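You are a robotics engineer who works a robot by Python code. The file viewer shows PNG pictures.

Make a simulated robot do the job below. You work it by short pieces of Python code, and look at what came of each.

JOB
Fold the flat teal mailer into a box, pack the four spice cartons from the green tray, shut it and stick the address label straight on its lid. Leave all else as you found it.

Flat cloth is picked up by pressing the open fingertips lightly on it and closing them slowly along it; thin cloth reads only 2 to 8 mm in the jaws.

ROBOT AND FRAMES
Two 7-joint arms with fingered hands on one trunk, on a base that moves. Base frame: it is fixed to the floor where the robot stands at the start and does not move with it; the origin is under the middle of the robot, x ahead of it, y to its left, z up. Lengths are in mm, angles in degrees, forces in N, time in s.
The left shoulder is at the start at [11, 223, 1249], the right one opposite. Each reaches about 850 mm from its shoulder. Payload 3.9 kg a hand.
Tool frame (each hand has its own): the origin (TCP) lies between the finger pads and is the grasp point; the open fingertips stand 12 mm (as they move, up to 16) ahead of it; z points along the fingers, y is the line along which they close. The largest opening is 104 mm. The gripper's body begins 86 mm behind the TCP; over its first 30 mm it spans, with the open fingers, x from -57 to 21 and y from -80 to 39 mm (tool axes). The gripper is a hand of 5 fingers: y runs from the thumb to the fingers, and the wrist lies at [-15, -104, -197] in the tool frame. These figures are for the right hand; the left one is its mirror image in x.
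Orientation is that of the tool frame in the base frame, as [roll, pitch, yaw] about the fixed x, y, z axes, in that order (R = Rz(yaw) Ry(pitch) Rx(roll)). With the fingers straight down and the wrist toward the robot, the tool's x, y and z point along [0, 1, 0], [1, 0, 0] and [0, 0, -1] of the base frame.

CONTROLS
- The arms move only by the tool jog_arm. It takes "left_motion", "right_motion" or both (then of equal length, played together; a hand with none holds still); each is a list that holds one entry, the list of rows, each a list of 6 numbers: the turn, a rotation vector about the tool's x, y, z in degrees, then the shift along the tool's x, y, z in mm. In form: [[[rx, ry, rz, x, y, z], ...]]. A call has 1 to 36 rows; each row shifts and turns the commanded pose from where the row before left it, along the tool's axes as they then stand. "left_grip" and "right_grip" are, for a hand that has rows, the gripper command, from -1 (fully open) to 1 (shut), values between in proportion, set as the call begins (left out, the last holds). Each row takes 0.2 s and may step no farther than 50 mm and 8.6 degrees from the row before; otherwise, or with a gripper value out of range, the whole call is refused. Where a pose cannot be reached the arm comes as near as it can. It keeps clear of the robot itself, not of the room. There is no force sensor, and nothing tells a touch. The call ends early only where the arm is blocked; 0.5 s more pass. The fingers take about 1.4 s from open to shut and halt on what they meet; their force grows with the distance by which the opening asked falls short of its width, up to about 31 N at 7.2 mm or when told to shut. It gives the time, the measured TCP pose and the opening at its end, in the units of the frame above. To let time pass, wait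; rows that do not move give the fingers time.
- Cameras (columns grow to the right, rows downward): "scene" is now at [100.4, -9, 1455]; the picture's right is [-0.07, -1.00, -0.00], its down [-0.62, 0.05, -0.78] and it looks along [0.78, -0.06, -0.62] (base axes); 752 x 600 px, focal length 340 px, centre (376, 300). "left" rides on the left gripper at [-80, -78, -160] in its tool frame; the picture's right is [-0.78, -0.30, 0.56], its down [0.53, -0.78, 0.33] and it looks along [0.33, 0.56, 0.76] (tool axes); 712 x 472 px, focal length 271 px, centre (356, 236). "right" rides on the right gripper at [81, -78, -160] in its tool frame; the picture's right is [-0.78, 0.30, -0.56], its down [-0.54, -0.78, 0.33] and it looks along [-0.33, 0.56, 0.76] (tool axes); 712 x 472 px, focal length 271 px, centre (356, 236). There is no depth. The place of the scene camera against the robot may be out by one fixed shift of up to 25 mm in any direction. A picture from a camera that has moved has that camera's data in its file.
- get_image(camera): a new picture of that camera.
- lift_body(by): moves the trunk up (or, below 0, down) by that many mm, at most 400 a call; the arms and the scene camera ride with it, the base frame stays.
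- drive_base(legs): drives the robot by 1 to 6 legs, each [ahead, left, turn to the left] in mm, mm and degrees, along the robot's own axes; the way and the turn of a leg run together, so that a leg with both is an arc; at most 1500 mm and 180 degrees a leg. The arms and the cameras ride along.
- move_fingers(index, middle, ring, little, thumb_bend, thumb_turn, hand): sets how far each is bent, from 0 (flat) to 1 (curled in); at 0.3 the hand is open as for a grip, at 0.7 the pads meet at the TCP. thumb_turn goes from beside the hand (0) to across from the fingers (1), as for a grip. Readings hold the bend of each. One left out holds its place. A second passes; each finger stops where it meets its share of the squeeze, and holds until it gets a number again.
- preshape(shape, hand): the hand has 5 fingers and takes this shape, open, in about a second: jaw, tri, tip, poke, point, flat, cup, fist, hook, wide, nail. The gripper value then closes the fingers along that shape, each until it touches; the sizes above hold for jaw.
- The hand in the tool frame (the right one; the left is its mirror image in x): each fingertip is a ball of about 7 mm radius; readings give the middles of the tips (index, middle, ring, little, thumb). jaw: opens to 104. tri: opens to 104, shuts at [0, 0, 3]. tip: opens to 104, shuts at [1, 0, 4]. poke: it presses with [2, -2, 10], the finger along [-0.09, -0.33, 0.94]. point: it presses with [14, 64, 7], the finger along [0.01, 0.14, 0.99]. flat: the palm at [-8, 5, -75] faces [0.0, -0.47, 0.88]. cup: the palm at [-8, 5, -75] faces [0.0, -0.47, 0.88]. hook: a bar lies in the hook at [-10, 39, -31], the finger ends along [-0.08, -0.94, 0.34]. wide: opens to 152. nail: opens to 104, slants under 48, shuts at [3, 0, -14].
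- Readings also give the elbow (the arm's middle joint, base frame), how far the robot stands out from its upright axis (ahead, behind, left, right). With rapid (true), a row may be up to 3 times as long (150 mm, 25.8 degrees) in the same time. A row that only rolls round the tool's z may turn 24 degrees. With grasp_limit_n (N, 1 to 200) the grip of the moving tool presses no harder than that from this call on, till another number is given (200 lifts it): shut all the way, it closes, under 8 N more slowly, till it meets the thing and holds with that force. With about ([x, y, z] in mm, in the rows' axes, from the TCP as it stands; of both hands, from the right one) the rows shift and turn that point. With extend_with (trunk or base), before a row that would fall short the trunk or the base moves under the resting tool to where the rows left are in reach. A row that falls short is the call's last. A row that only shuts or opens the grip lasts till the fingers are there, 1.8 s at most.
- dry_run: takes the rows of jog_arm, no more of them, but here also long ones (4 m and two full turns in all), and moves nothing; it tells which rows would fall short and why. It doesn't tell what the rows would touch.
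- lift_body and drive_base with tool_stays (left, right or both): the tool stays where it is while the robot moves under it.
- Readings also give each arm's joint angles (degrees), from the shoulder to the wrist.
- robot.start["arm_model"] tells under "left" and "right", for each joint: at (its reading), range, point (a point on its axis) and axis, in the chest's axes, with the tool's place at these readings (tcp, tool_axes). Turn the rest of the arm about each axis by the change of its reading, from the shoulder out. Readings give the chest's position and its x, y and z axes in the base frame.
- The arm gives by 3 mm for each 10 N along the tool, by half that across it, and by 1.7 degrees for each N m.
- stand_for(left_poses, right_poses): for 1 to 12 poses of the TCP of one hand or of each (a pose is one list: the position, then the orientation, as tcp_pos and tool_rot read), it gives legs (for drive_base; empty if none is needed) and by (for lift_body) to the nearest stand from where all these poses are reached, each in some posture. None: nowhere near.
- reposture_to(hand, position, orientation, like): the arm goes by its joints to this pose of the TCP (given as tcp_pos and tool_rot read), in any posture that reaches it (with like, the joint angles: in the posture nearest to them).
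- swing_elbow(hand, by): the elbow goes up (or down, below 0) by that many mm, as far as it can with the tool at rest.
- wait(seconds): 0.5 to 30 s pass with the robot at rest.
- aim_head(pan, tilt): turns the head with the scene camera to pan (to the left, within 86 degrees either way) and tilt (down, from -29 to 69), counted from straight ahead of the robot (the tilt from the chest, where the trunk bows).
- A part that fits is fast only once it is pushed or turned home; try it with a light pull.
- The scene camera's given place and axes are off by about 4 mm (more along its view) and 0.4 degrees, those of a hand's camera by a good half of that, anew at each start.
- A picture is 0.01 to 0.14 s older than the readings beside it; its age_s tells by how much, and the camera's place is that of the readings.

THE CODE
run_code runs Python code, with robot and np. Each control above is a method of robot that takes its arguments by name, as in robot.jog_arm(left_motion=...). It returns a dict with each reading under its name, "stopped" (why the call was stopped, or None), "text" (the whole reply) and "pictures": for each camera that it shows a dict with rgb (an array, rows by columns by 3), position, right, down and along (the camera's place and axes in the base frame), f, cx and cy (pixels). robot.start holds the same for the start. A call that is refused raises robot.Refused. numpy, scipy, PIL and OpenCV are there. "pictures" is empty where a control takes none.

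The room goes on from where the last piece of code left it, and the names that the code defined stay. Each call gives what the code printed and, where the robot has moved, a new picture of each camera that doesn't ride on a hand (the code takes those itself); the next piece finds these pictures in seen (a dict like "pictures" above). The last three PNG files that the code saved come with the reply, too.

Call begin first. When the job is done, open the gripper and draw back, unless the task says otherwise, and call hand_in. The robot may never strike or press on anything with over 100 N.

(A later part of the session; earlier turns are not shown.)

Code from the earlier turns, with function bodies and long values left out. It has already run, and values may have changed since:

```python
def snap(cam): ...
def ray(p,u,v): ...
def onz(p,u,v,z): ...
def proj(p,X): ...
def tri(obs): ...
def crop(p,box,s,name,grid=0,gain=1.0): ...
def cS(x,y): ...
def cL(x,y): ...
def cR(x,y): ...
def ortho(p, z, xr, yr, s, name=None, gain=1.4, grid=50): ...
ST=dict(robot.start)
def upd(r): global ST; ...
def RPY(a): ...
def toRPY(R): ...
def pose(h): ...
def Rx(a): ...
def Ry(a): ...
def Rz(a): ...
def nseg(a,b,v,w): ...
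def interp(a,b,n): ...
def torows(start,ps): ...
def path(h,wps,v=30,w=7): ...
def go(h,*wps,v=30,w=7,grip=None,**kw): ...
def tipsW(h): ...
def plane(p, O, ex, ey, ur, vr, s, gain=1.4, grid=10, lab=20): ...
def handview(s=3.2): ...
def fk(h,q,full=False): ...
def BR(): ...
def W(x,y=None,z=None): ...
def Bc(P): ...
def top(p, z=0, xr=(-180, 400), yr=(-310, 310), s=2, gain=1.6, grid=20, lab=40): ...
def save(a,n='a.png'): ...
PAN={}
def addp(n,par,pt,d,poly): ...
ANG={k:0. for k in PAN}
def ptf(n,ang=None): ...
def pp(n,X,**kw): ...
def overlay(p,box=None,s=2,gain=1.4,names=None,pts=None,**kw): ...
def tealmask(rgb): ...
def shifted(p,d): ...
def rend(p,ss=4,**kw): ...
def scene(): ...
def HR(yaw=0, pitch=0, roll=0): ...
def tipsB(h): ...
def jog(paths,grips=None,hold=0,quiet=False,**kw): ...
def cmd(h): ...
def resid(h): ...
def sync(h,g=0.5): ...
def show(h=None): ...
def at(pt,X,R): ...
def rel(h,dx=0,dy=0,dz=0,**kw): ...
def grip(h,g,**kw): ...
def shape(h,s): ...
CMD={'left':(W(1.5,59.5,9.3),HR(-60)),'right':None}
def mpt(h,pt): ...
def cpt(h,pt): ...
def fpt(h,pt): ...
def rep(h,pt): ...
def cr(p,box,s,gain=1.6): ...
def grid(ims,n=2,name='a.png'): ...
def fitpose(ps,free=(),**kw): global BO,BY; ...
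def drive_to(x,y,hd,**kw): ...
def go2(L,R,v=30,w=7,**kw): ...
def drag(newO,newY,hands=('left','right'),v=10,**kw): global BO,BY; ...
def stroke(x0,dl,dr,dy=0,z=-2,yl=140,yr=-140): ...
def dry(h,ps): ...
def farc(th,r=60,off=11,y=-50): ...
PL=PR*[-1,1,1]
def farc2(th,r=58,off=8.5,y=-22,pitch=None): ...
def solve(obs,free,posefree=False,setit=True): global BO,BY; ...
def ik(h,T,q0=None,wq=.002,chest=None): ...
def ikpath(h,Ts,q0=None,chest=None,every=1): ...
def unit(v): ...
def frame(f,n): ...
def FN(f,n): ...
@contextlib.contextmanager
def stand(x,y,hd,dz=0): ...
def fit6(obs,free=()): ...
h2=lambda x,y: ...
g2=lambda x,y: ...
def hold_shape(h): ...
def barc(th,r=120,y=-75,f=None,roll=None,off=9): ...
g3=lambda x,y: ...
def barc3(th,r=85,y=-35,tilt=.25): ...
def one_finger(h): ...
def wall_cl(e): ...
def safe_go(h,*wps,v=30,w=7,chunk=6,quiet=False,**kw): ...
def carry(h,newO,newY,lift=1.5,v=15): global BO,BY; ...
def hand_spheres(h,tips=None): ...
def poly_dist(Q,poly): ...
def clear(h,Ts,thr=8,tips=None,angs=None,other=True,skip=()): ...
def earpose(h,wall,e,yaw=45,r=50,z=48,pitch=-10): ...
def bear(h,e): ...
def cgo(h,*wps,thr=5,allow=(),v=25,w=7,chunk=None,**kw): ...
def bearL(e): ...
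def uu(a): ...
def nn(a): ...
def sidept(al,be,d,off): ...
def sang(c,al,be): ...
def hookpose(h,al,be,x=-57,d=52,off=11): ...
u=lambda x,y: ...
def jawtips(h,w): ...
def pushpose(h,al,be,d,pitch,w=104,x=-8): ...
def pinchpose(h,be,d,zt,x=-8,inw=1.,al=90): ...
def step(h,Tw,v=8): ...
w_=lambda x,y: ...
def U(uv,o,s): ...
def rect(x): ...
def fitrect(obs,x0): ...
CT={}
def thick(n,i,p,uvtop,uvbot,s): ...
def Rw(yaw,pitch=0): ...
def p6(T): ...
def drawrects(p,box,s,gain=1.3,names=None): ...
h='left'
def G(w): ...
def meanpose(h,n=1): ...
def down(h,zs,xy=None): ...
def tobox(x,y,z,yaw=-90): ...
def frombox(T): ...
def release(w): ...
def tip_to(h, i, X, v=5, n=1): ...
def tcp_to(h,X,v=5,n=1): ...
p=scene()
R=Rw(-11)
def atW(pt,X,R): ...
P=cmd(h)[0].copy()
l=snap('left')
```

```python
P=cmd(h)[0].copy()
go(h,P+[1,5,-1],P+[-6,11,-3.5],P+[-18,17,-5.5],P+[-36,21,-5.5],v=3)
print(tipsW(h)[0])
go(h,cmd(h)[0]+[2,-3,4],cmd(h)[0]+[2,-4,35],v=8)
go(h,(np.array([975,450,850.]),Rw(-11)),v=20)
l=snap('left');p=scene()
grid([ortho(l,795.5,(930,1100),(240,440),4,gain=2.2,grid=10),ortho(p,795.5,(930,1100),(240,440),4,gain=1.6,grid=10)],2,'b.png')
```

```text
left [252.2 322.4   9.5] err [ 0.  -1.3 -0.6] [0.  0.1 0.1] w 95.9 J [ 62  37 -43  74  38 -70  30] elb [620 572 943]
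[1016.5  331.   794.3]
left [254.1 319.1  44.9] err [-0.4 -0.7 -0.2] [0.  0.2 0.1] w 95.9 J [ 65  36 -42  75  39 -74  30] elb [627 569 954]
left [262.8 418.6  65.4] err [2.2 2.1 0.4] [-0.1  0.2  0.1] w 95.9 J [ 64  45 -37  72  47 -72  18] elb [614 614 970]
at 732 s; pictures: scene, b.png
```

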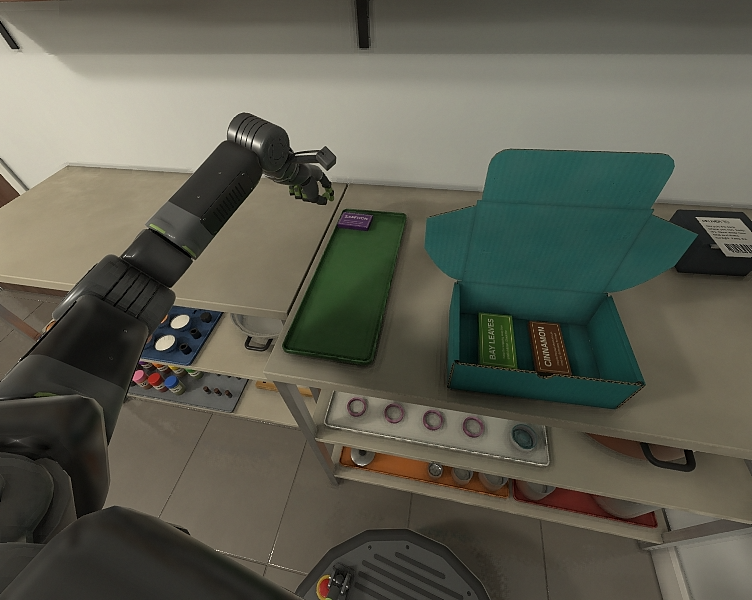

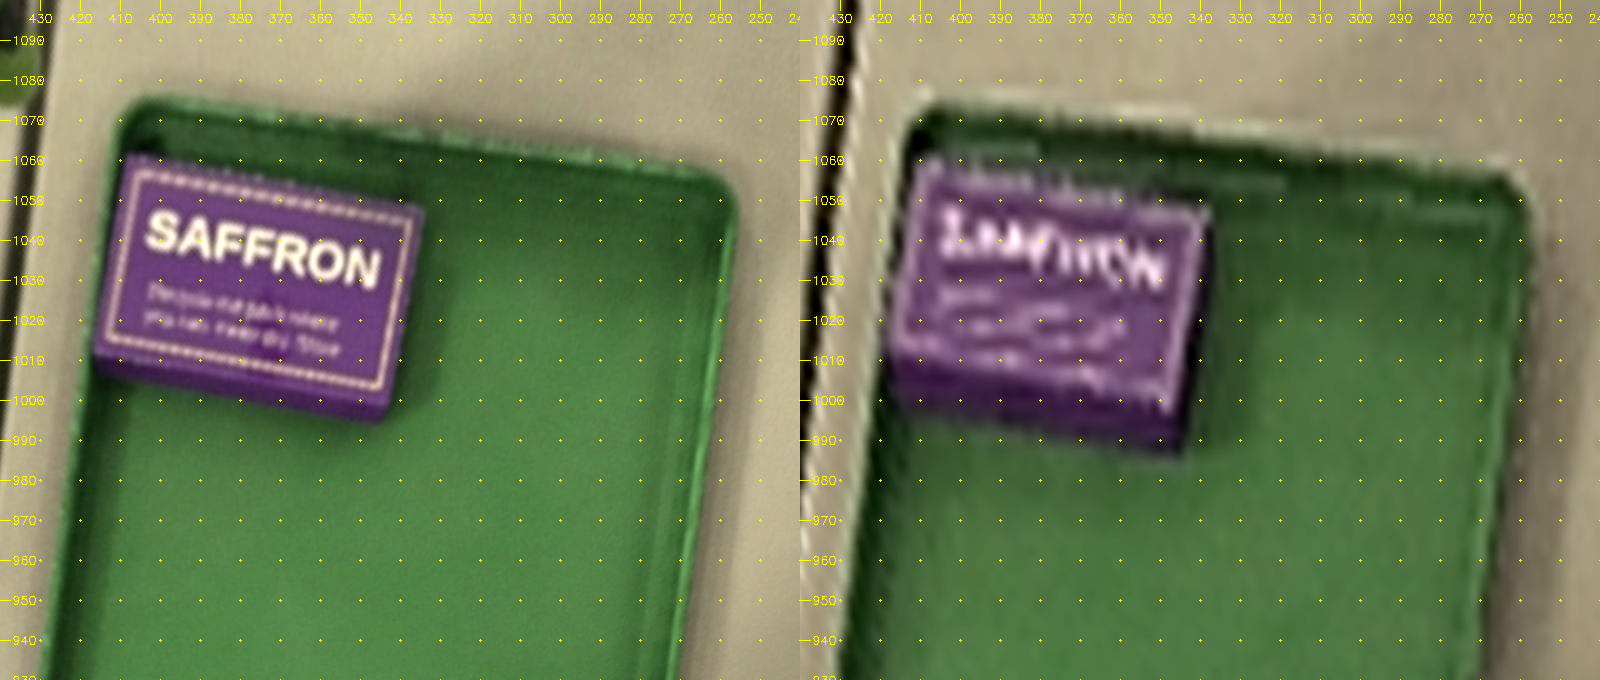

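```python
go(h,atW(PL,[1050,370,845],R),atW(PL,[1056,358,820],R),v=20)
tip_to(h,0,[1058.5,358,808],v=5,n=2)
P=cmd(h)[0].copy()
for dz in (-5,-8.5):
    go(h,P+[0,0,dz],v=4,quiet=True);print(tipsW(h)[0],resid(h)[0])
P=cmd(h)[0].copy()
go(h,P+[-5,0,-1.5],P+[-12,0,-4.5],P+[-24,0,-5.5],v=3)
print(tipsW(h)[0])
l=snap('left');p=scene();grid([cr(l,(200,100,560,400),2,2),cr(p,(300,160,430,270),5)],2,'b.png')
```

```text
left [287.2 352.5  36.6] err [-0.1 -0.3  1.6] [0.  0.2 0.1] w 95.9 J [ 67  35 -40  64  41 -69  21] elb [631 561 960]
tip [1058.2  358.6  807.5] tcp [999.1 384.8 807.8] err [-0.6  1.3  0.4]
[1059.1  356.8  803.2] [ 0.4 -0.4  1.1]
[1059.7  356.8  800.1] [ 1.  -0.4  1.5]
left [266.9 348.8   9. ] err [-0.9 -1.4  0.6] [0.  0.1 0.1] w 0.1 J [ 62  37 -42  70  40 -68  25] elb [622 572 942]
[1033.7  355.9  793.8]
at 738 s; pictures: scene, b.png
```

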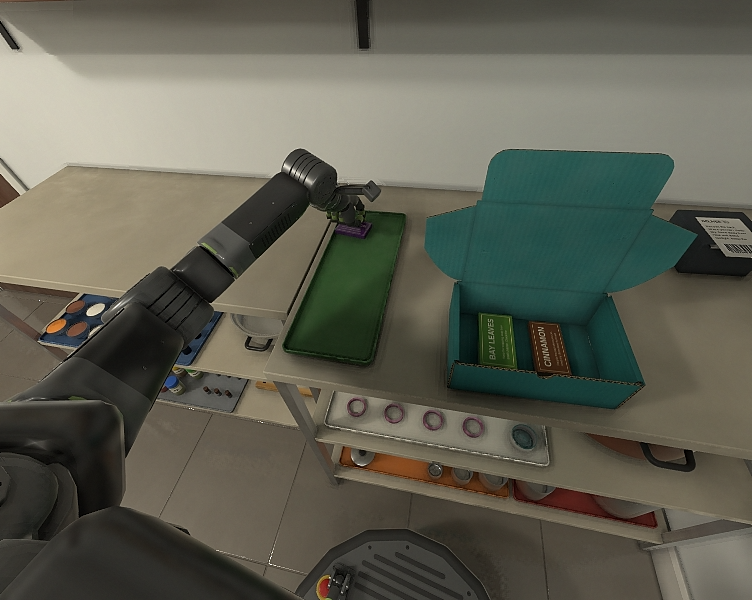

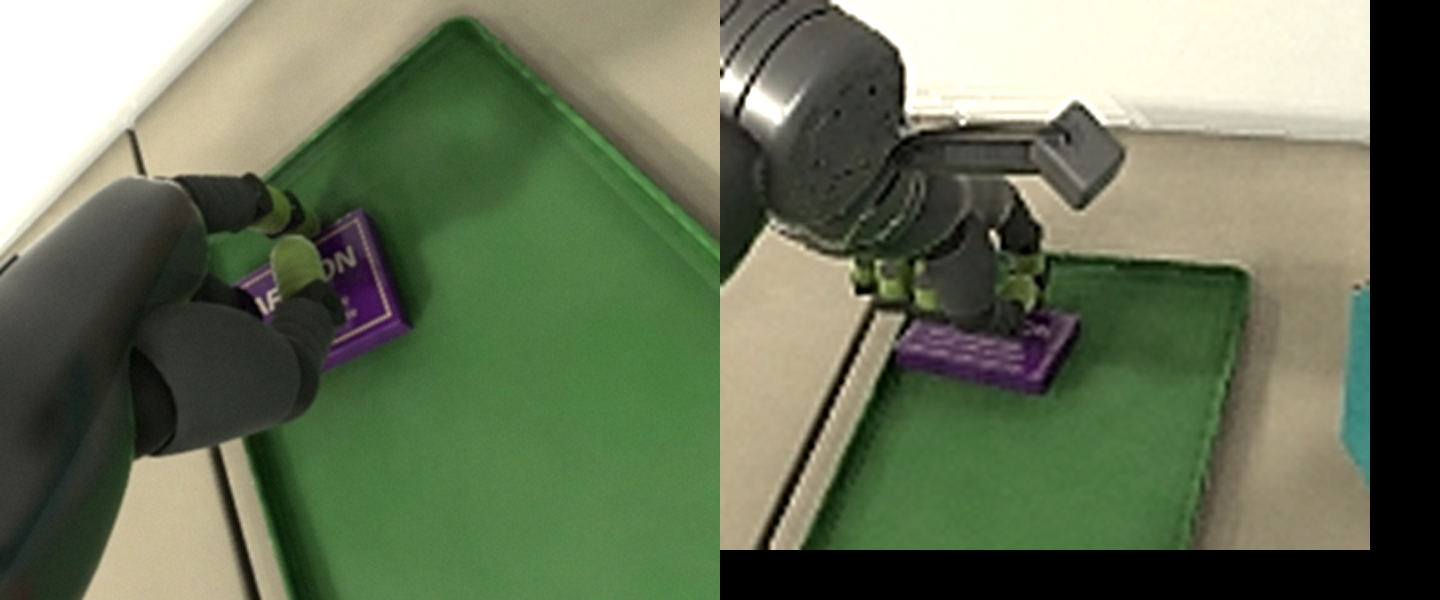

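```python
P=cmd(h)[0].copy()
go(h,P+[3,14,0],P+[-16,15,0],v=4)
go(h,cmd(h)[0]+[3,0,4],cmd(h)[0]+[4,0,40],v=8)
go(h,(np.array([955,450,855.]),Rw(-11)),v=20)
shape(h,'tri')
l=snap('left');p=scene()
grid([ortho(l,795.5,(930,1100),(240,440),4,gain=2.2,grid=10),ortho(p,795.5,(930,1100),(240,440),4,gain=1.6,grid=10)],2,'b.png')
```

```text
left [250.3 363.3  10.2] err [-0.1 -0.4  1.8] [0.  0.2 0.1] w 0.1 J [ 59  41 -40  75  41 -69  26] elb [608 595 939]
left [254.9 364.8  51.2] err [0.6 0.8 2.8] [0.  0.2 0.1] w 0.1 J [ 63  41 -39  76  42 -74  25] elb [616 593 954]
left [240.1 414.   71.9] err [-0.7 -0.5  1.9] [-0.1  0.2  0.1] w 0.1 J [ 63  48 -38  79  48 -74  22] elb [606 628 968]
at 744 s; pictures: scene, b.png
```

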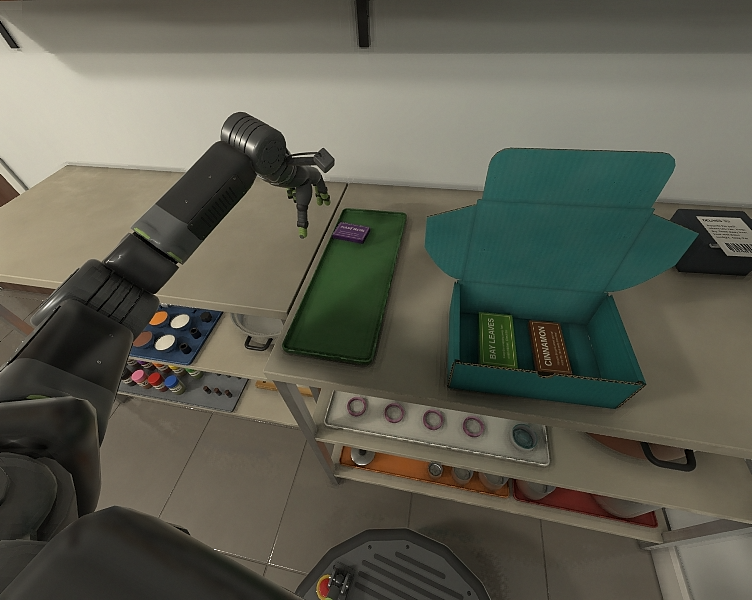

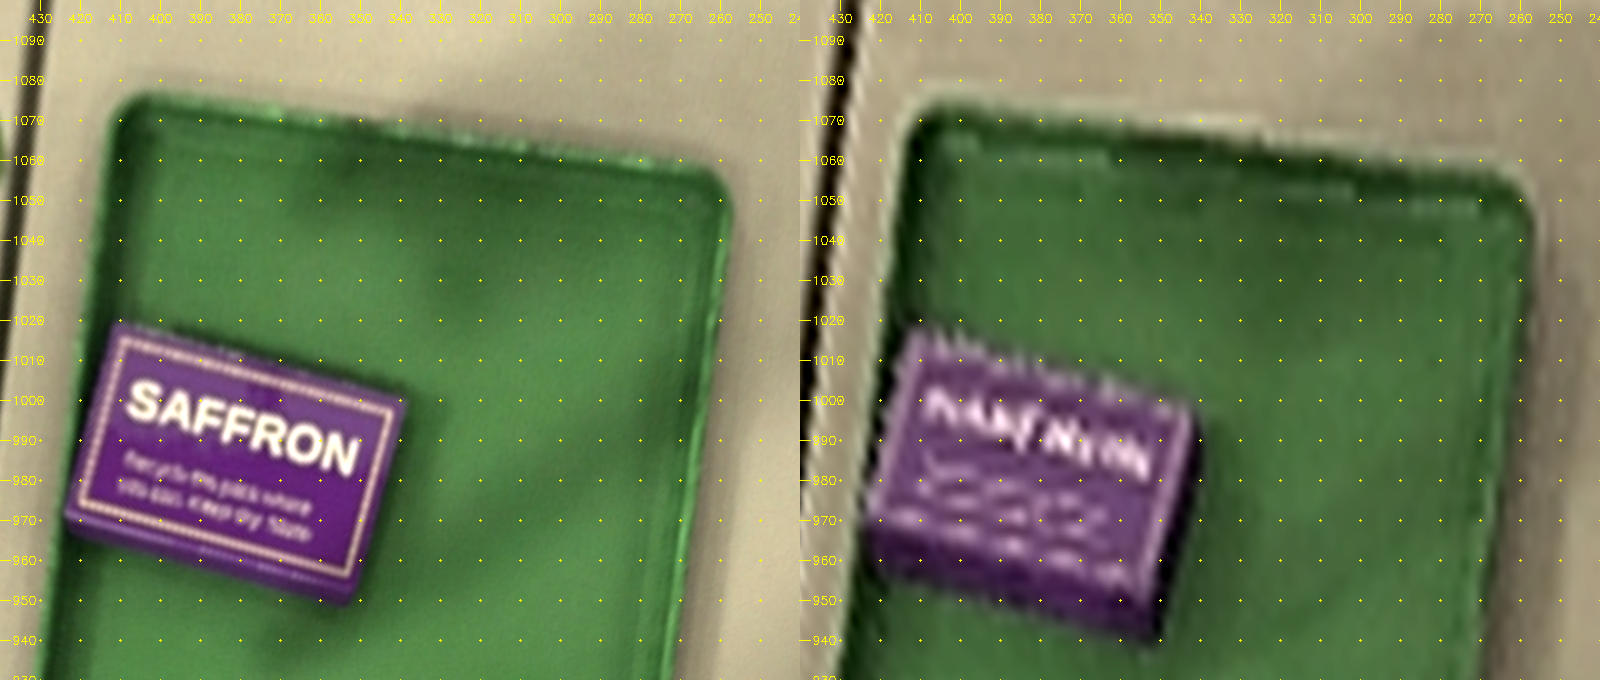

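```python
CT['saf'][:4]=[985.5,381,795.5,-15.5];c=CT['saf']
go(h,(np.r_[c[:2],830],Rw(c[3])),grip=G(68),v=15);upd(robot.wait(seconds=1))
tcp_to(h,np.r_[c[:2],812])
down(h,[803,795])
l0=snap('left')
grip(h,1,grasp_limit_n=10);upd(robot.wait(seconds=.7));print(ST['left_grip_width'],ST['left_fingertips'])
go(h,cmd(h)[0]+[0,-3,10],cmd(h)[0]+[0,-5,30],v=8)
l=snap('left');p=scene()
grid([cr(l0,(200,120,560,400),2,2),cr(l,(200,120,560,400),2,2),cr(p,(300,160,430,270),5)],2,'b.png')
```

```text
left [278.5 347.3  44.3] err [ 0.6 -1.4 -0.7] [0.2 0.1 0. ] w 67.8 J [ 67  37 -41  67  44 -70  18] elb [632 571 961]
tcp [983.2 381.7 812.1] err [-1.4  0.7 -0.1] 67.8
803 [983.  381.4 804.1] 67.8 [ -8.7  41.    3.9   9.   40.9   3.5  -0.3 -41.4   3.7]
795 [984.9 381.6 795.4] 67.7 [ -8.7  41.    3.9   9.   40.9   3.5  -0.3 -41.4   3.7]
left [277.2 349.2  10.6] err [0.3 0.6 0.6] [ 0.2 -0.  -0. ] w 46.6 J [ 64  36 -42  66  43 -66  18] elb [623 571 945]
45.1 [[-8.1, 28.9, 3.7], [8.7, 29.2, 4.7], [24.1, -6.4, -60.8], [36.4, -6.5, -66.8], [0.4, -31.0, 3.3]]
left [277.2 342.6  41. ] err [-0.1 -1.   1. ] [ 0.2 -0.  -0. ] w 44.8 J [ 66  36 -41  68  43 -69  18] elb [631 566 956]
at 753 s; pictures: scene, b.png
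```

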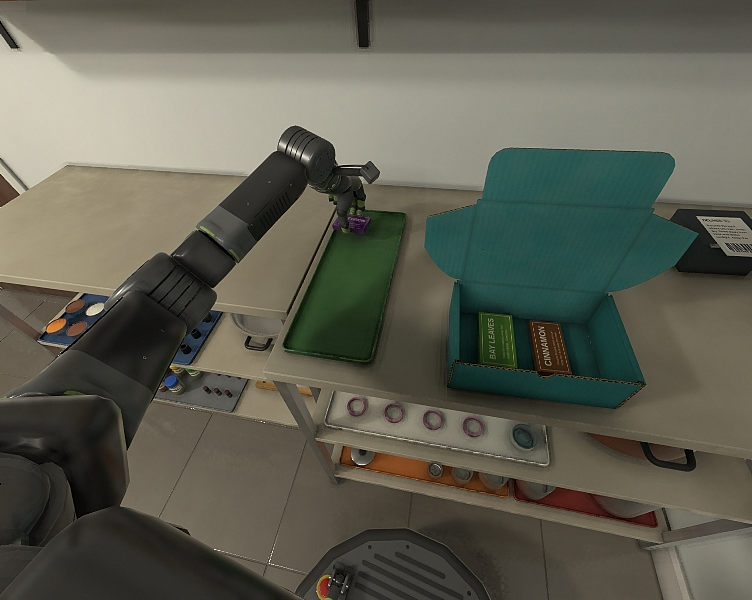

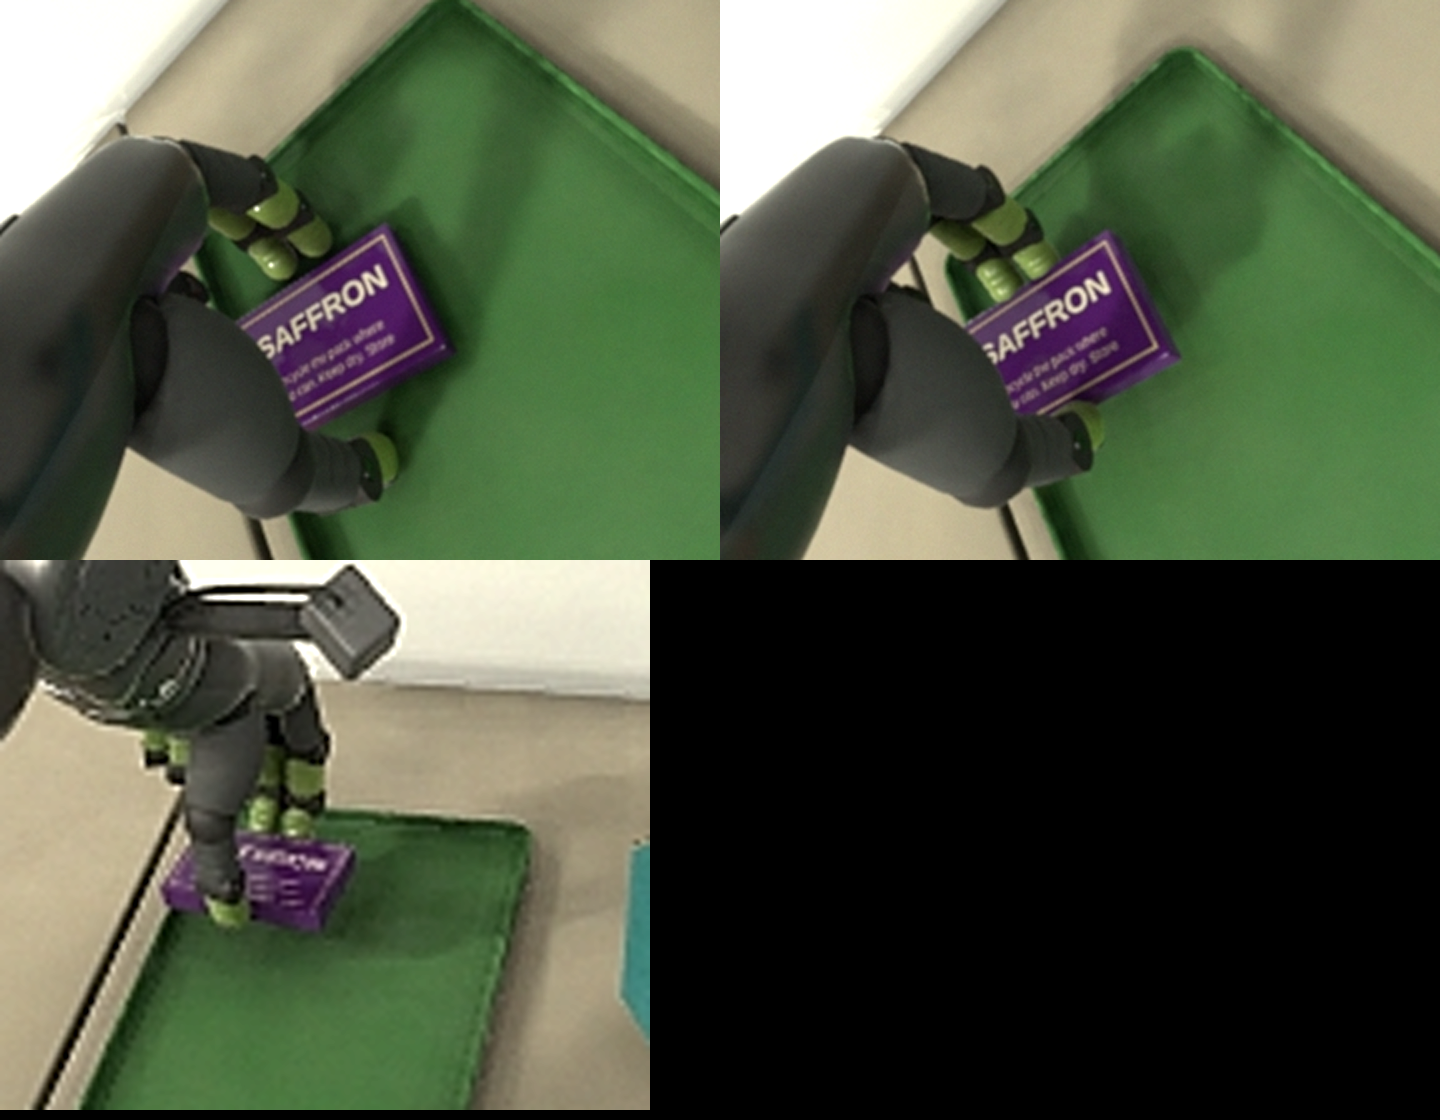

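```python
go(h,np.array([880,385,860.]),v=25,quiet=True)
tobox(12,-34,20)
tcp_to(h,W(14,-36,30))
go(h,cmd(h)[0]+[0,0,-10],v=4)
release(65)
go(h,cmd(h)[0]+[0,1,3],cmd(h)[0]+[0,1,30],W(0,-20,120),v=10)
cgo(h,W(-20,60,130),v=20)
l=snap('left');p=scene()
grid([cr(l,(150,60,600,420),1.5,2),overlay(p,(420,230,680,420),3,1.6,['floor'])],2,'b.png')
```

```text
left [ 12.5 -36.6  38.9] err [ 0.5 -2.6 -1.1] [0.1 0.  0.1] w 44.6 J [ 67   8 -58  83  66 -74 -18] elb [628 409 927]
tcp [686.8  26.6 817.6] err [1.7 0.3 1.5] 44.6
left [ 14.6 -33.3  21.5] err [1.2 0.1 0.4] [0.1 0.  0.1] w 44.6 J [ 66   9 -58  82  66 -73 -19] elb [626 410 924]
open 64.9 [ 38.9  38.3 -41. ]
left [  0.1 -19.4 121.2] err [0.1 0.6 1.2] [ 0.1 -0.2  0.1] w 64.9 J [ 74  10 -54  90  71 -82 -11] elb [647 411 966]
left [-20.   59.8 132.8] err [-0.  -0.2  2.8] [ 0.1 -0.2  0.2] w 64.9 J [ 70  22 -50 105  76 -86  -8] elb [646 482 955]
at 770 s; pictures: scene, b.png
```

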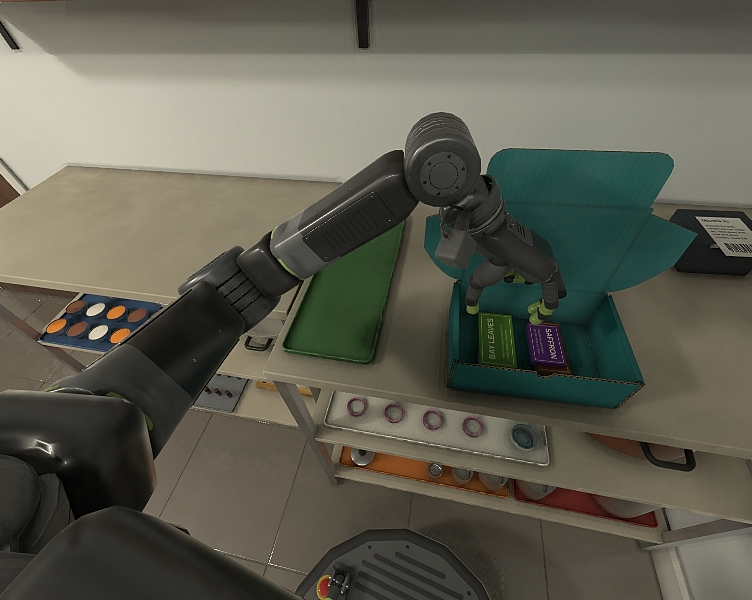

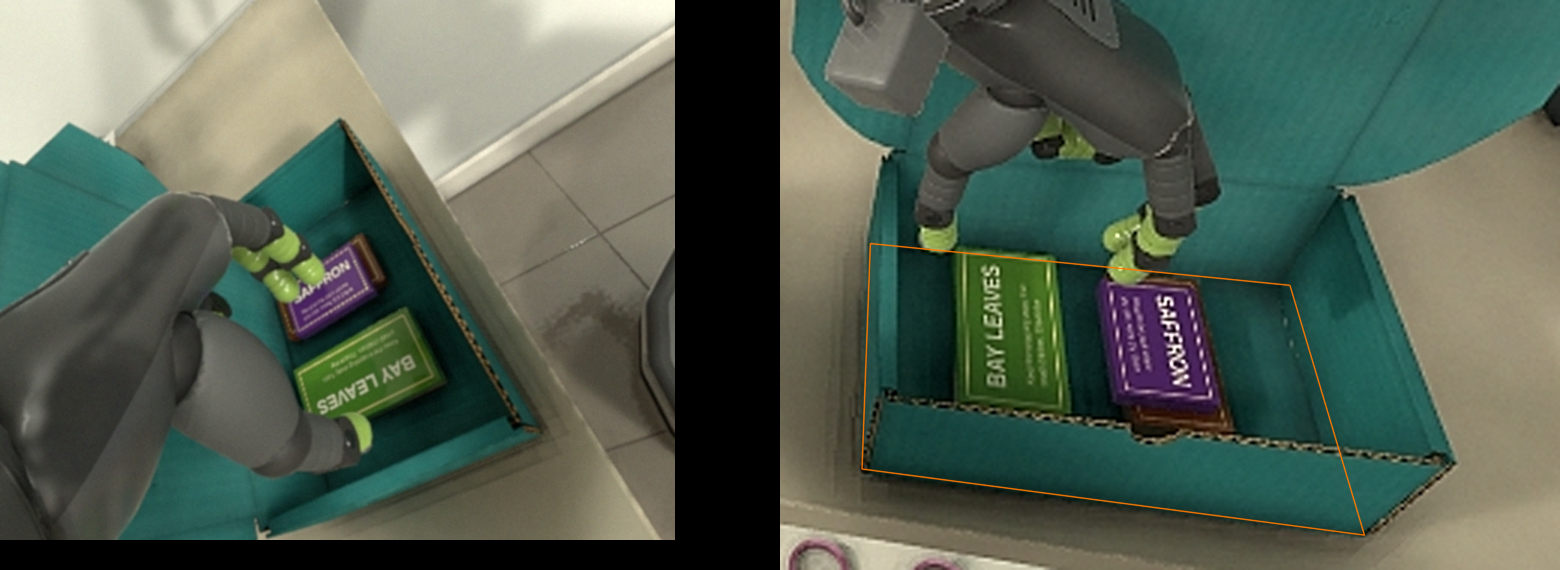

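```python
for n in ['B','lid','T','Wl','Wr']: print(n,PAN[n][:3],np.array(PAN[n][3])[:,:2].tolist())
print(pp('Wl',PAN['Wl'][3]));print(pp('Wl',PAN['Wl'][3],Wl=90));print(pp('T',PAN['T'][3],T=90))
```

```text
B ('floor', array([76.,  0.,  0.]), array([1., 0., 0.])) [[76.0, -117.0], [152.0, -117.0], [152.0, 117.0], [76.0, 117.0]]
lid ('B', array([152.,   0.,   0.]), array([1., 0., 0.])) [[152.0, -108.5], [300.0, -108.5], [300.0, 108.5], [152.0, 108.5]]
T ('lid', array([300.,   0.,   0.]), array([1., 0., 0.])) [[300.0, -103.0], [355.0, -103.0], [366.0, -98.0], [370.5, -87.0], [370.5, 87.0], [366.0, 98.0], [355.0, 103.0], [300.0, 103.0]]
Wl ('lid', array([  0. , 108.5,   0. ]), array([0., 1., 0.])) [[155.0, 108.5], [160.0, 125.0], [171.0, 141.0], [192.0, 160.0], [221.0, 175.5], [271.0, 175.5], [292.0, 108.5]]
Wr ('lid', array([   0. , -108.5,    0. ]), array([ 0., -1.,  0.])) [[155.0, -108.5], [160.0, -125.0], [171.0, -141.0], [192.0, -160.0], [221.0, -175.5], [271.0, -175.5], [292.0, -108.5]]
[[ 81.1 108.5  78.8]
 [ 81.4 125.   83.8]
 [ 82.1 141.   94.8]
 [ 83.5 160.  115.8]
 [ 85.4 175.5 144.7]
 [ 88.6 175.5 194.6]
 [ 89.9 108.5 215.5]]
[[ 81.1 108.5  78.8]
 [ 65.  108.5  84.9]
 [ 49.7 108.5  96.9]
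 [ 32.1 108.5 119.1]
 [ 18.5 108.5 149. ]
 [ 21.7 108.5 198.9]
 [ 89.9 108.5 215.5]]
[[  90.5 -103.   223.5]
 [  35.6 -103.   227.1]
 [  24.6  -98.   227.8]
 [  20.1  -87.   228.1]
 [  20.1   87.   228.1]
 [  24.6   98.   227.8]
 [  35.6  103.   227.1]
 [  90.5  103.   223.5]]
at 770 s; pictures: none, as the robot has not moved
```

```python
PT={'left':np.array([-14,63,.5]),'right':np.array([14,63,.5])}
def flappose(h,phi,s=90,d=54,yaw=None,pitch=25,lid=0,off=8.5):
    sy=1 if h=='left' else -1;n='W'+h[0]
    X=pp(n,[152+s,sy*(108.5+d),-off],lid=lid,**{n:phi})
    if yaw is None: yaw=np.interp(phi,[0,90,130],[112,80,55])
    return at(PT[h],X,HR(-sy*yaw,pitch))
def holdpose(h,z=24,x=18): return (W(x,3,z),HR(-90 if h=='left' else 90))
Q0={'left':[50,30,-30,70,60,-70,-20],'right':[40,40,-10,85,85,-90,-60]}
def tst(st,sets):
    with stand(*st):
        print(st)
        for h,Ts in sets:
            q=Q0[h];o=[]
            for T in Ts:
                q,e,el=ik(h,T,q);o.append('%.0f/%d/%d'%(e,q[3],q[5])+('/w%d'%wall_cl(el) if h=='right' else ''))
            print('  ',h,*o)
S=[(hh,[flappose(hh,a) for a in (-5,45,90,100)]+[flappose(hh,92,110,45,80,25,l) for l in (0,55)]+[holdpose(hh)]) for hh in ('left','right')]
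S.append(('right',[(W(98,-20,50),HR(90))]))
for st in [(234,269,-18,0),(200,180,-6,0),(200,180,-6,60),(220,180,5,30),(180,150,0,30),(220,200,0,0)]: tst(st,S)
```

```text
(234, 269, -18, 0)
   left 0/52/-108 0/89/-97 0/111/-88 0/116/-86 0/108/-90 0/123/-84 0/86/-91
   right 25/7/-111/w288 5/8/-111/w266 0/61/-76/w156 0/71/-66/w140 0/58/-78/w163 0/78/-67/w123 0/81/-48/w238
   right 0/53/-98/w335
(200, 180, -6, 0)
   left 6/7/-110 0/64/-100 0/92/-86 0/100/-82 0/90/-88 0/107/-83 0/78/-87
   right 13/7/-111/w236 0/46/-91/w125 0/81/-61/w59 0/90/-52/w48 0/79/-63/w65 0/96/-52/w33 0/87/-41/w186
   right 0/63/-95/w277
(200, 180, -6, 60)
   left 7/7/-106 0/62/-96 0/91/-80 0/98/-76 0/89/-82 0/103/-76 0/74/-81
   right 14/7/-111/w237 0/43/-105/w163 0/79/-83/w113 0/88/-75/w102 0/78/-84/w118 0/92/-75/w90 0/83/-81/w226
   right 0/60/-90/w281
(220, 180, 5, 30)
   left 11/7/-104 0/54/-94 0/86/-77 0/93/-72 0/83/-79 0/100/-72 0/69/-77
   right 3/21/-111/w207 0/67/-82/w88 0/95/-57/w47 0/102/-48/w40 0/93/-58/w50 0/106/-49/w33 0/102/-28/w184
   right 0/83/-93/w248
(180, 150, 0, 30)
   left 15/7/-102 0/43/-93 0/79/-69 0/87/-61 0/77/-71 0/94/-61 0/67/-68
   right 10/7/-111/w223 0/53/-92/w102 0/85/-63/w40 0/93/-53/w29 0/83/-65/w46 0/99/-51/w13 0/86/-57/w161
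   right 0/64/-91/w262
(220, 200, 0, 0)
   left 6/7/-107 0/63/-98 0/92/-86 0/99/-82 0/89/-87 0/106/-82 0/74/-86
   right 7/18/-111/w221 0/58/-88/w115 0/89/-61/w66 0/96/-53/w57 0/86/-63/w70 0/102/-54/w47 0/99/-36/w184
   right 0/78/-97/w266
at 770 s; pictures: none, as the robot has not moved
```

```python
PTIPS={'left':np.array([[-13.8,62,.8],[10.7,-7,-57.3],[24.8,-9.7,-61.2],[36.8,-9.3,-67.1],[-17.7,29.7,-26.8]])}
PTIPS['right']=PTIPS['left']*[-1,1,1]
def flappose(h,phi,s=98,d=52,yaw=None,pitch=None,lid=0,off=8.5):
    sy=1 if h=='left' else -1;n='W'+h[0]
    X=pp(n,[152+s,sy*(108.5+d),-off],lid=lid,**{n:phi})
    if yaw is None: yaw=np.interp(phi,[0,45,90,130],[92,92,80,60])
    if pitch is None: pitch=np.interp(phi,[0,45,90],[0,8,15])
    return at(PT[h],X,HR(-sy*yaw,pitch))
for a in (0,20,45,70,90,100,125):
    clear('left',[flappose('left',a)],tips=PTIPS['left'],angs=[{'Wl':a}],other=False,thr=10)
S=[(hh,[flappose(hh,a) for a in (-10,45,90,100)]+[flappose(hh,92,110,45,80,15,l) for l in (0,55)]+[holdpose(hh)]) for hh in ('left','right')]
S.append(('right',[(W(98,-20,50),HR(90))]))
for st in [(220,180,-3,60),(230,180,0,60),(230,200,3,80),(230,160,-4,80)]: tst(st,S)
clear('right',[holdpose('right',31)],tips=jawtips('right',66),other=False,thr=15)
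```

```text
left 1 poses: index-Wl -0@0
left 1 poses: index-Wl 1@0
left 1 poses: index-Wl 1@0
left 1 poses: index-Wl 1@0
left 1 poses: index-Wl 1@0
left 1 poses: index-Wl 1@0
left 1 poses: index-Wl 1@0
(220, 180, -3, 60)
   left 0/58/-101 0/75/-100 0/93/-90 0/99/-87 0/92/-91 0/108/-85 0/76/-83
   right 0/56/-110/w185 0/70/-110/w160 0/90/-100/w151 0/96/-96/w150 0/88/-101/w155 0/103/-96/w145 0/92/-94/w267
   right 0/71/-91/w264
(230, 180, 0, 60)
   left 0/57/-101 0/74/-100 0/93/-90 0/98/-88 0/91/-91 0/107/-86 0/76/-83
   right 0/63/-111/w174 0/76/-109/w150 0/95/-99/w143 0/100/-95/w142 0/93/-100/w147 0/107/-96/w144 0/97/-96/w266
   right 0/78/-91/w253
(230, 200, 3, 80)
   left 0/51/-98 0/70/-98 0/89/-89 0/94/-86 0/87/-89 0/103/-84 0/67/-79
   right 0/64/-110/w183 0/76/-108/w158 0/94/-98/w154 0/99/-94/w154 0/92/-99/w157 0/105/-96/w162 0/98/-95/w279
   right 0/80/-89/w258
(230, 160, -4, 80)
   left 0/64/-101 0/79/-99 0/97/-88 0/102/-85 0/95/-89 0/109/-82 0/81/-82
   right 0/61/-108/w166 0/75/-107/w143 0/93/-97/w136 0/99/-93/w136 0/92/-98/w140 0/105/-93/w130 0/92/-91/w257
   right 0/72/-88/w254
right 1 poses: little-B 11@0, palm-lid 7@0, little-lid 9@0, wrist-lid 7@0, wrist-T 6@0, wrist-Wr 8@0
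at 770 s; pictures: none, as the robot has not moved
```

```python
cgo('left',(W(-20,260,200),HR(-88)),v=30,grasp_limit_n=200)
upd(robot.lift_body(by=70,tool_stays='both'));CMD['left']=CMD['right']=None
drive_to(215,180,-3,tool_stays='both');show()
shape('left','point');shape('right','jaw')
upd(robot.aim_head(pan=-8,tilt=48))
p=scene();fitpose([p],free=('B',));save(overlay(p,(200,130,600,440),3),'a.png')
```

```text
left [-19.2 260.5 201.4] err [0.8 0.5 1.4] [-0.2 -0.  -0.2] w 64.9 J [ 67  50 -30 115 100 -95 -17] elb [609 638 991]
[210.9, 176.4, -3.1] [525.0, 381.0, 506.0, 550.0]
left [-18.7 259.6 202.5] err [0. 0. 0.] [0. 0. 0.] w 64.9 J [ 61  40 -38  96  95 -95 -43] elb [ 490  584 1041]
right [ -63.2 -241.9  189.1] err [0. 0. 0.] [0. 0. 0.] w 38.2 J [  6  50  23 121  84 -82 -23] elb [ 243 -304  952]
fit [670.3  60.4 785. ] -5.55 {'B': np.float64(85.1)} 213
at 783 s; pictures: scene, a.png
```

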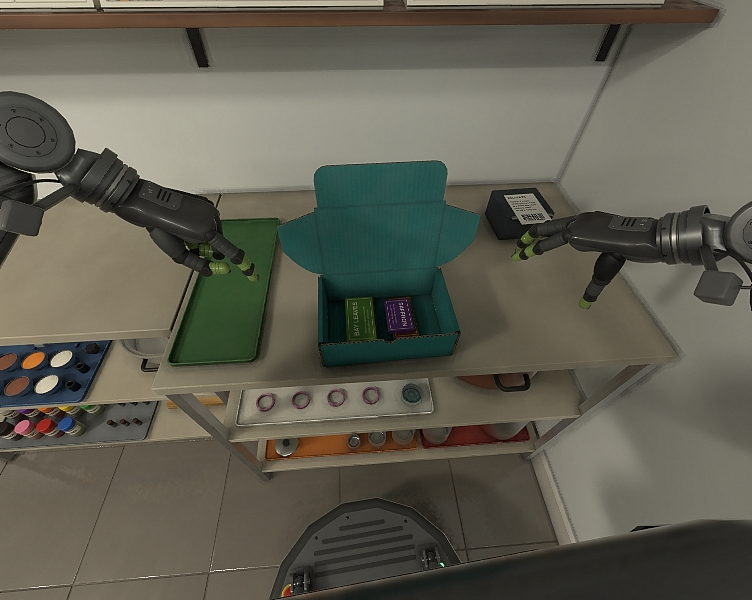

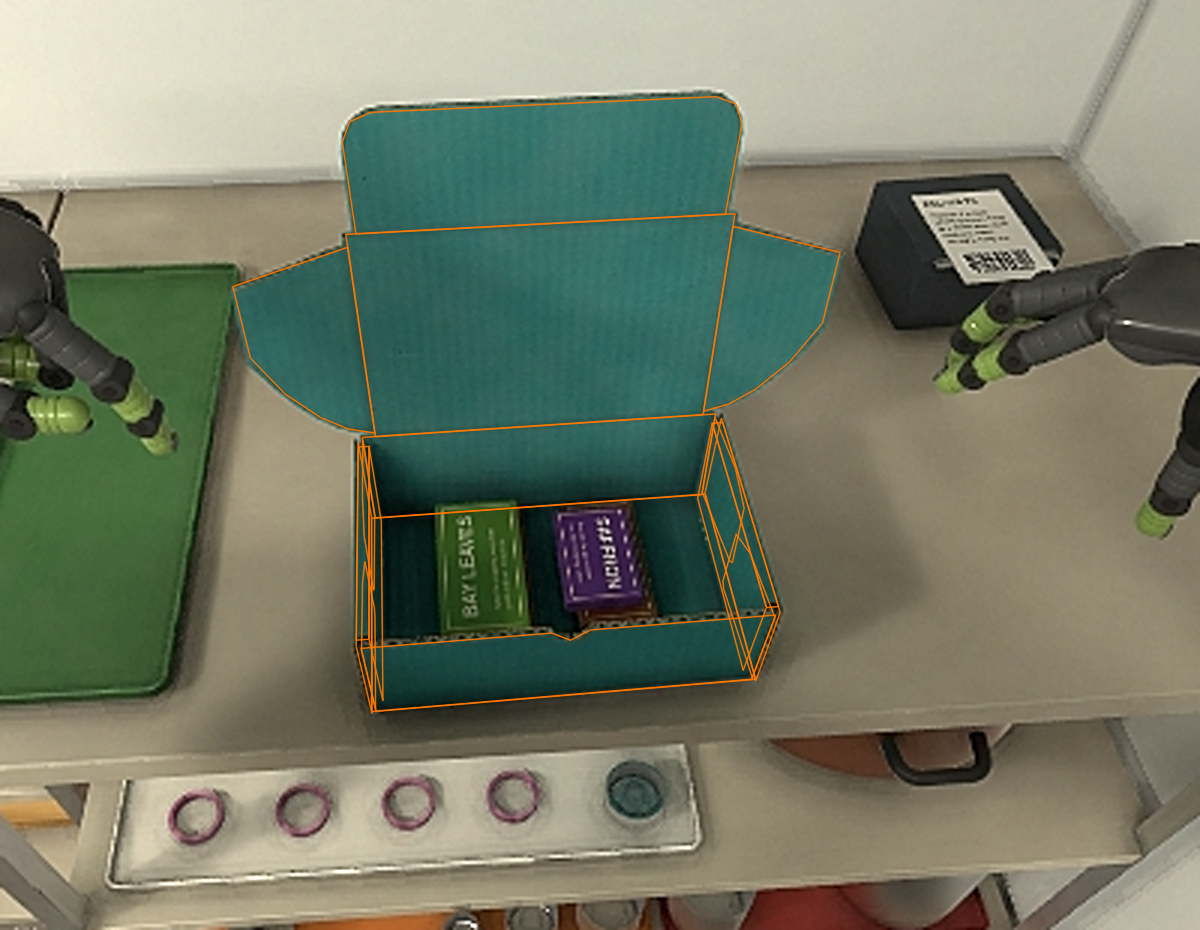

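```python
BO=np.array([673.5,60.8,785.]);ANG['B']=86
cgo('right',(W(-40,-120,150),HR(75,5)),(W(0,3,130),HR(90)),v=25,grip=G(66));upd(robot.wait(seconds=.5))
cgo('right',W(13,3,70),W(13,3,42),v=15)
h='right';down(h,[785+z for z in (34,31,28,25)])
h='left'
T1=flappose('left',0,off=20)
cgo(h,(T1[0]+BR()@[0,45,50],T1[1]),(T1[0]+BR()@[0,0,50],T1[1]),T1,v=20)
l=snap('left');p=scene()
grid([overlay(l,None,1,1.3,['Wl','lid']),overlay(p,(200,130,600,440),2)],2,'b.png')
```

```text
right [ -0.4   6.  127.2] err [-0.4  3.  -2.8] [-0.1  0.  -0. ] w 103.4 J [ 51  24 -34  96  75 -93 -40] elb [ 454 -185  965]
right [12.2  1.6 42.1] err [-0.8 -1.4  0.1] [-0.2  0.1  0.1] w 103.4 J [ 44  24 -37  88  72 -85 -50] elb [ 432 -183  942]
819 [686.2  60.8 819.2] 103.4 [  5.8  57.9   3.1 -11.6  59.    3.8   0.3 -59.4   1.5]
816 [687.1  61.8 817.5] 103.4 [  5.8  57.9   3.1 -11.6  59.    3.8   0.3 -59.4   1.5]
813 [687.1  61.2 815.5] 103.4 [  5.8  57.9   3.1 -10.2  60.2   3.   -0.6 -60.    1.5]
810 [687.5  61.3 815.1] 103.8 [  5.8  57.9   3.1 -10.2  60.2   3.   -0.6 -60.    1.5]
left [123.5 223.9 172.7] err [-0.8  0.9  0. ] [ 0.1 -0.1  0.3] w 95.7 J [ 77  17 -44  47  85 -95 -70] elb [ 565  462 1087]
at 795 s; pictures: scene, b.png
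```

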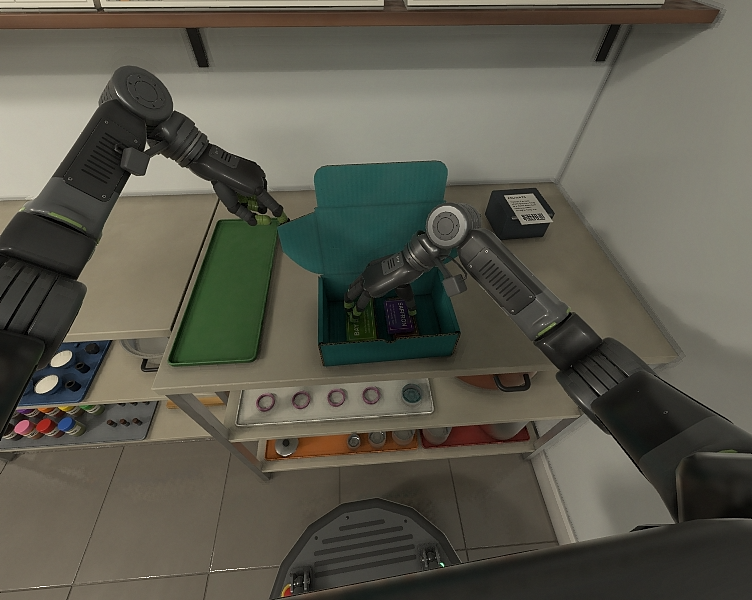

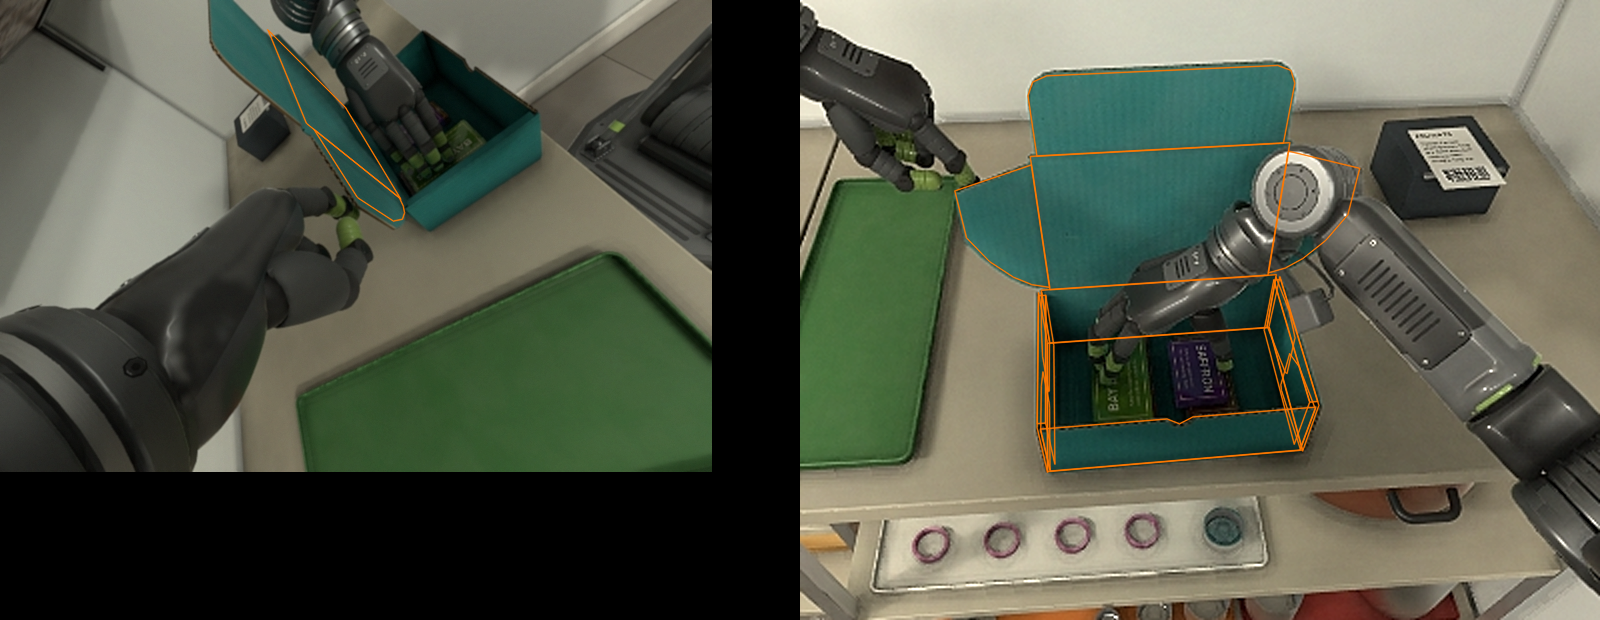

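```python
go('right',W(13,3,42),v=8);grip('right',G(70));upd(robot.wait(seconds=.7))
go('right',W(13,4,32),W(13,4,24.5),v=5)
h='left'
go(h,*[flappose(h,a) for a in (0,12,24,36,48)],v=6,w=4)
l=snap('left');p=scene()
grid([overlay(l,None,1,1.3,['Wl','lid'],Wl=48),overlay(p,(200,130,600,440),2,Wl=48)],2,'b.png')
print(tipsB(h)[0],pp('Wl',[250,160.5,-8.5],Wl=48))
```

```text
right [12.2  1.5 42.1] err [-0.8 -1.5  0.1] [-0.   0.1  0.2] w 96.9 J [ 44  24 -37  88  72 -85 -50] elb [ 433 -184  940]
right [12.4  1.5 41.9] err [-0.6 -1.5 -0.1] [-0.   0.1  0.2] w 71.4 J [ 44  24 -37  88  72 -85 -50] elb [ 433 -184  940]
right [12.8  4.5 32.2] err [-0.2  0.5  7.7] [ 0.8 -0.2  0.1] w 71.1 J [ 44  24 -37  86  72 -84 -52] elb [ 431 -182  938]
left [ 70.8 215.1 168.1] err [0.3 3.4 1. ] [ 0.3 -0.1  0.2] w 95.7 J [ 65  26 -40  69  92 -92 -61] elb [ 532  513 1034]
[ 56.3 156.1 177. ] [ 55.3 149.6 175.9]
at 805 s; pictures: scene, b.png
```

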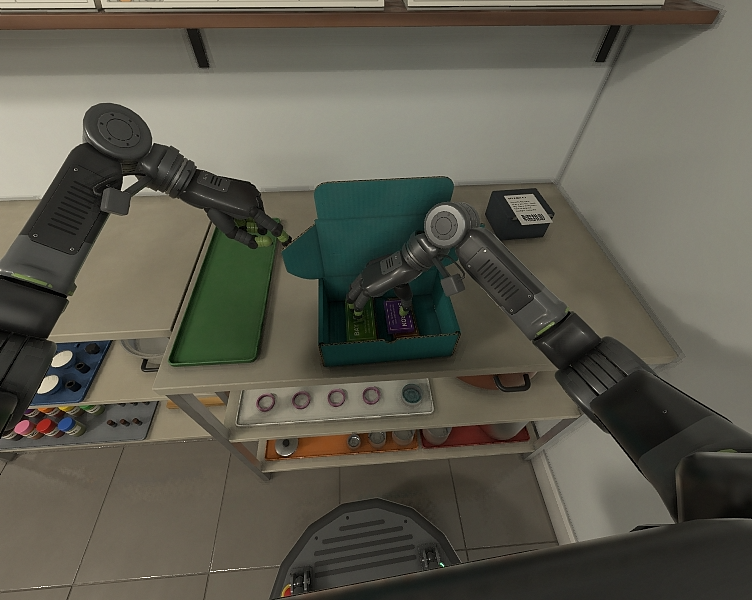

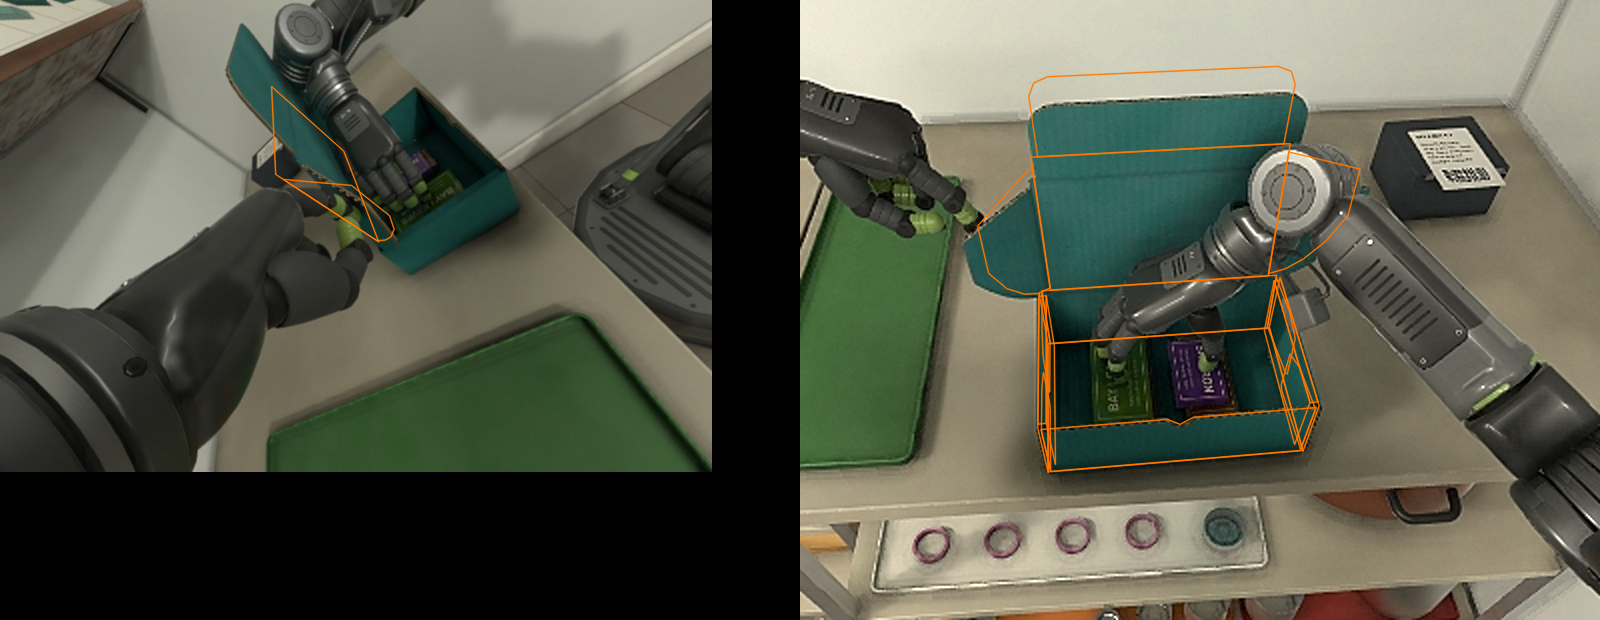

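```python
go(h,*[flappose(h,a,d=48,lid=li) for a,li in ((50,4),(62,7),(74,7),(86,5))],v=6,w=4)
l0=snap('left');p0=scene();print(tipsB(h)[0],ST['left_fingertips'][0])
go(h,*[flappose(h,a,d=48,lid=li) for a,li in ((96,3),(104,1))],v=5,w=4)
l=snap('left');p=scene();print(tipsB(h)[0],ST['left_fingertips'][0])
r=snap('right')
grid([overlay(p0,(200,130,600,440),2,Wl=86,lid=5),overlay(p,(200,130,600,440),2,Wl=100,lid=1),overlay(l,None,1,1.3,['Wl','lid'],Wl=100,lid=1),overlay(r,None,1,1.3,['Wl','lid'],Wl=100,lid=1)],2,'b.png')
```

```text
left [ 35.1 184.6 157.9] err [-1.5  1.7  0.1] [-0.4 -0.1 -0.1] w 0.2 J [ 54  30 -35  87  91 -80 -47] elb [497 541 993]
[ 29.8 122.8 173.4] [-14.8, 62.2, 0.4]
left [ 30.6 169.1 160.9] err [-2.8  1.5  0.5] [-0.4 -0.4 -0.2] w 95.9 J [ 51  31 -36  94  84 -74 -36] elb [485 545 980]
[ 35.6 108.6 177.5] [-12.6, 61.6, -0.2]
at 809 s; pictures: scene, b.png
```

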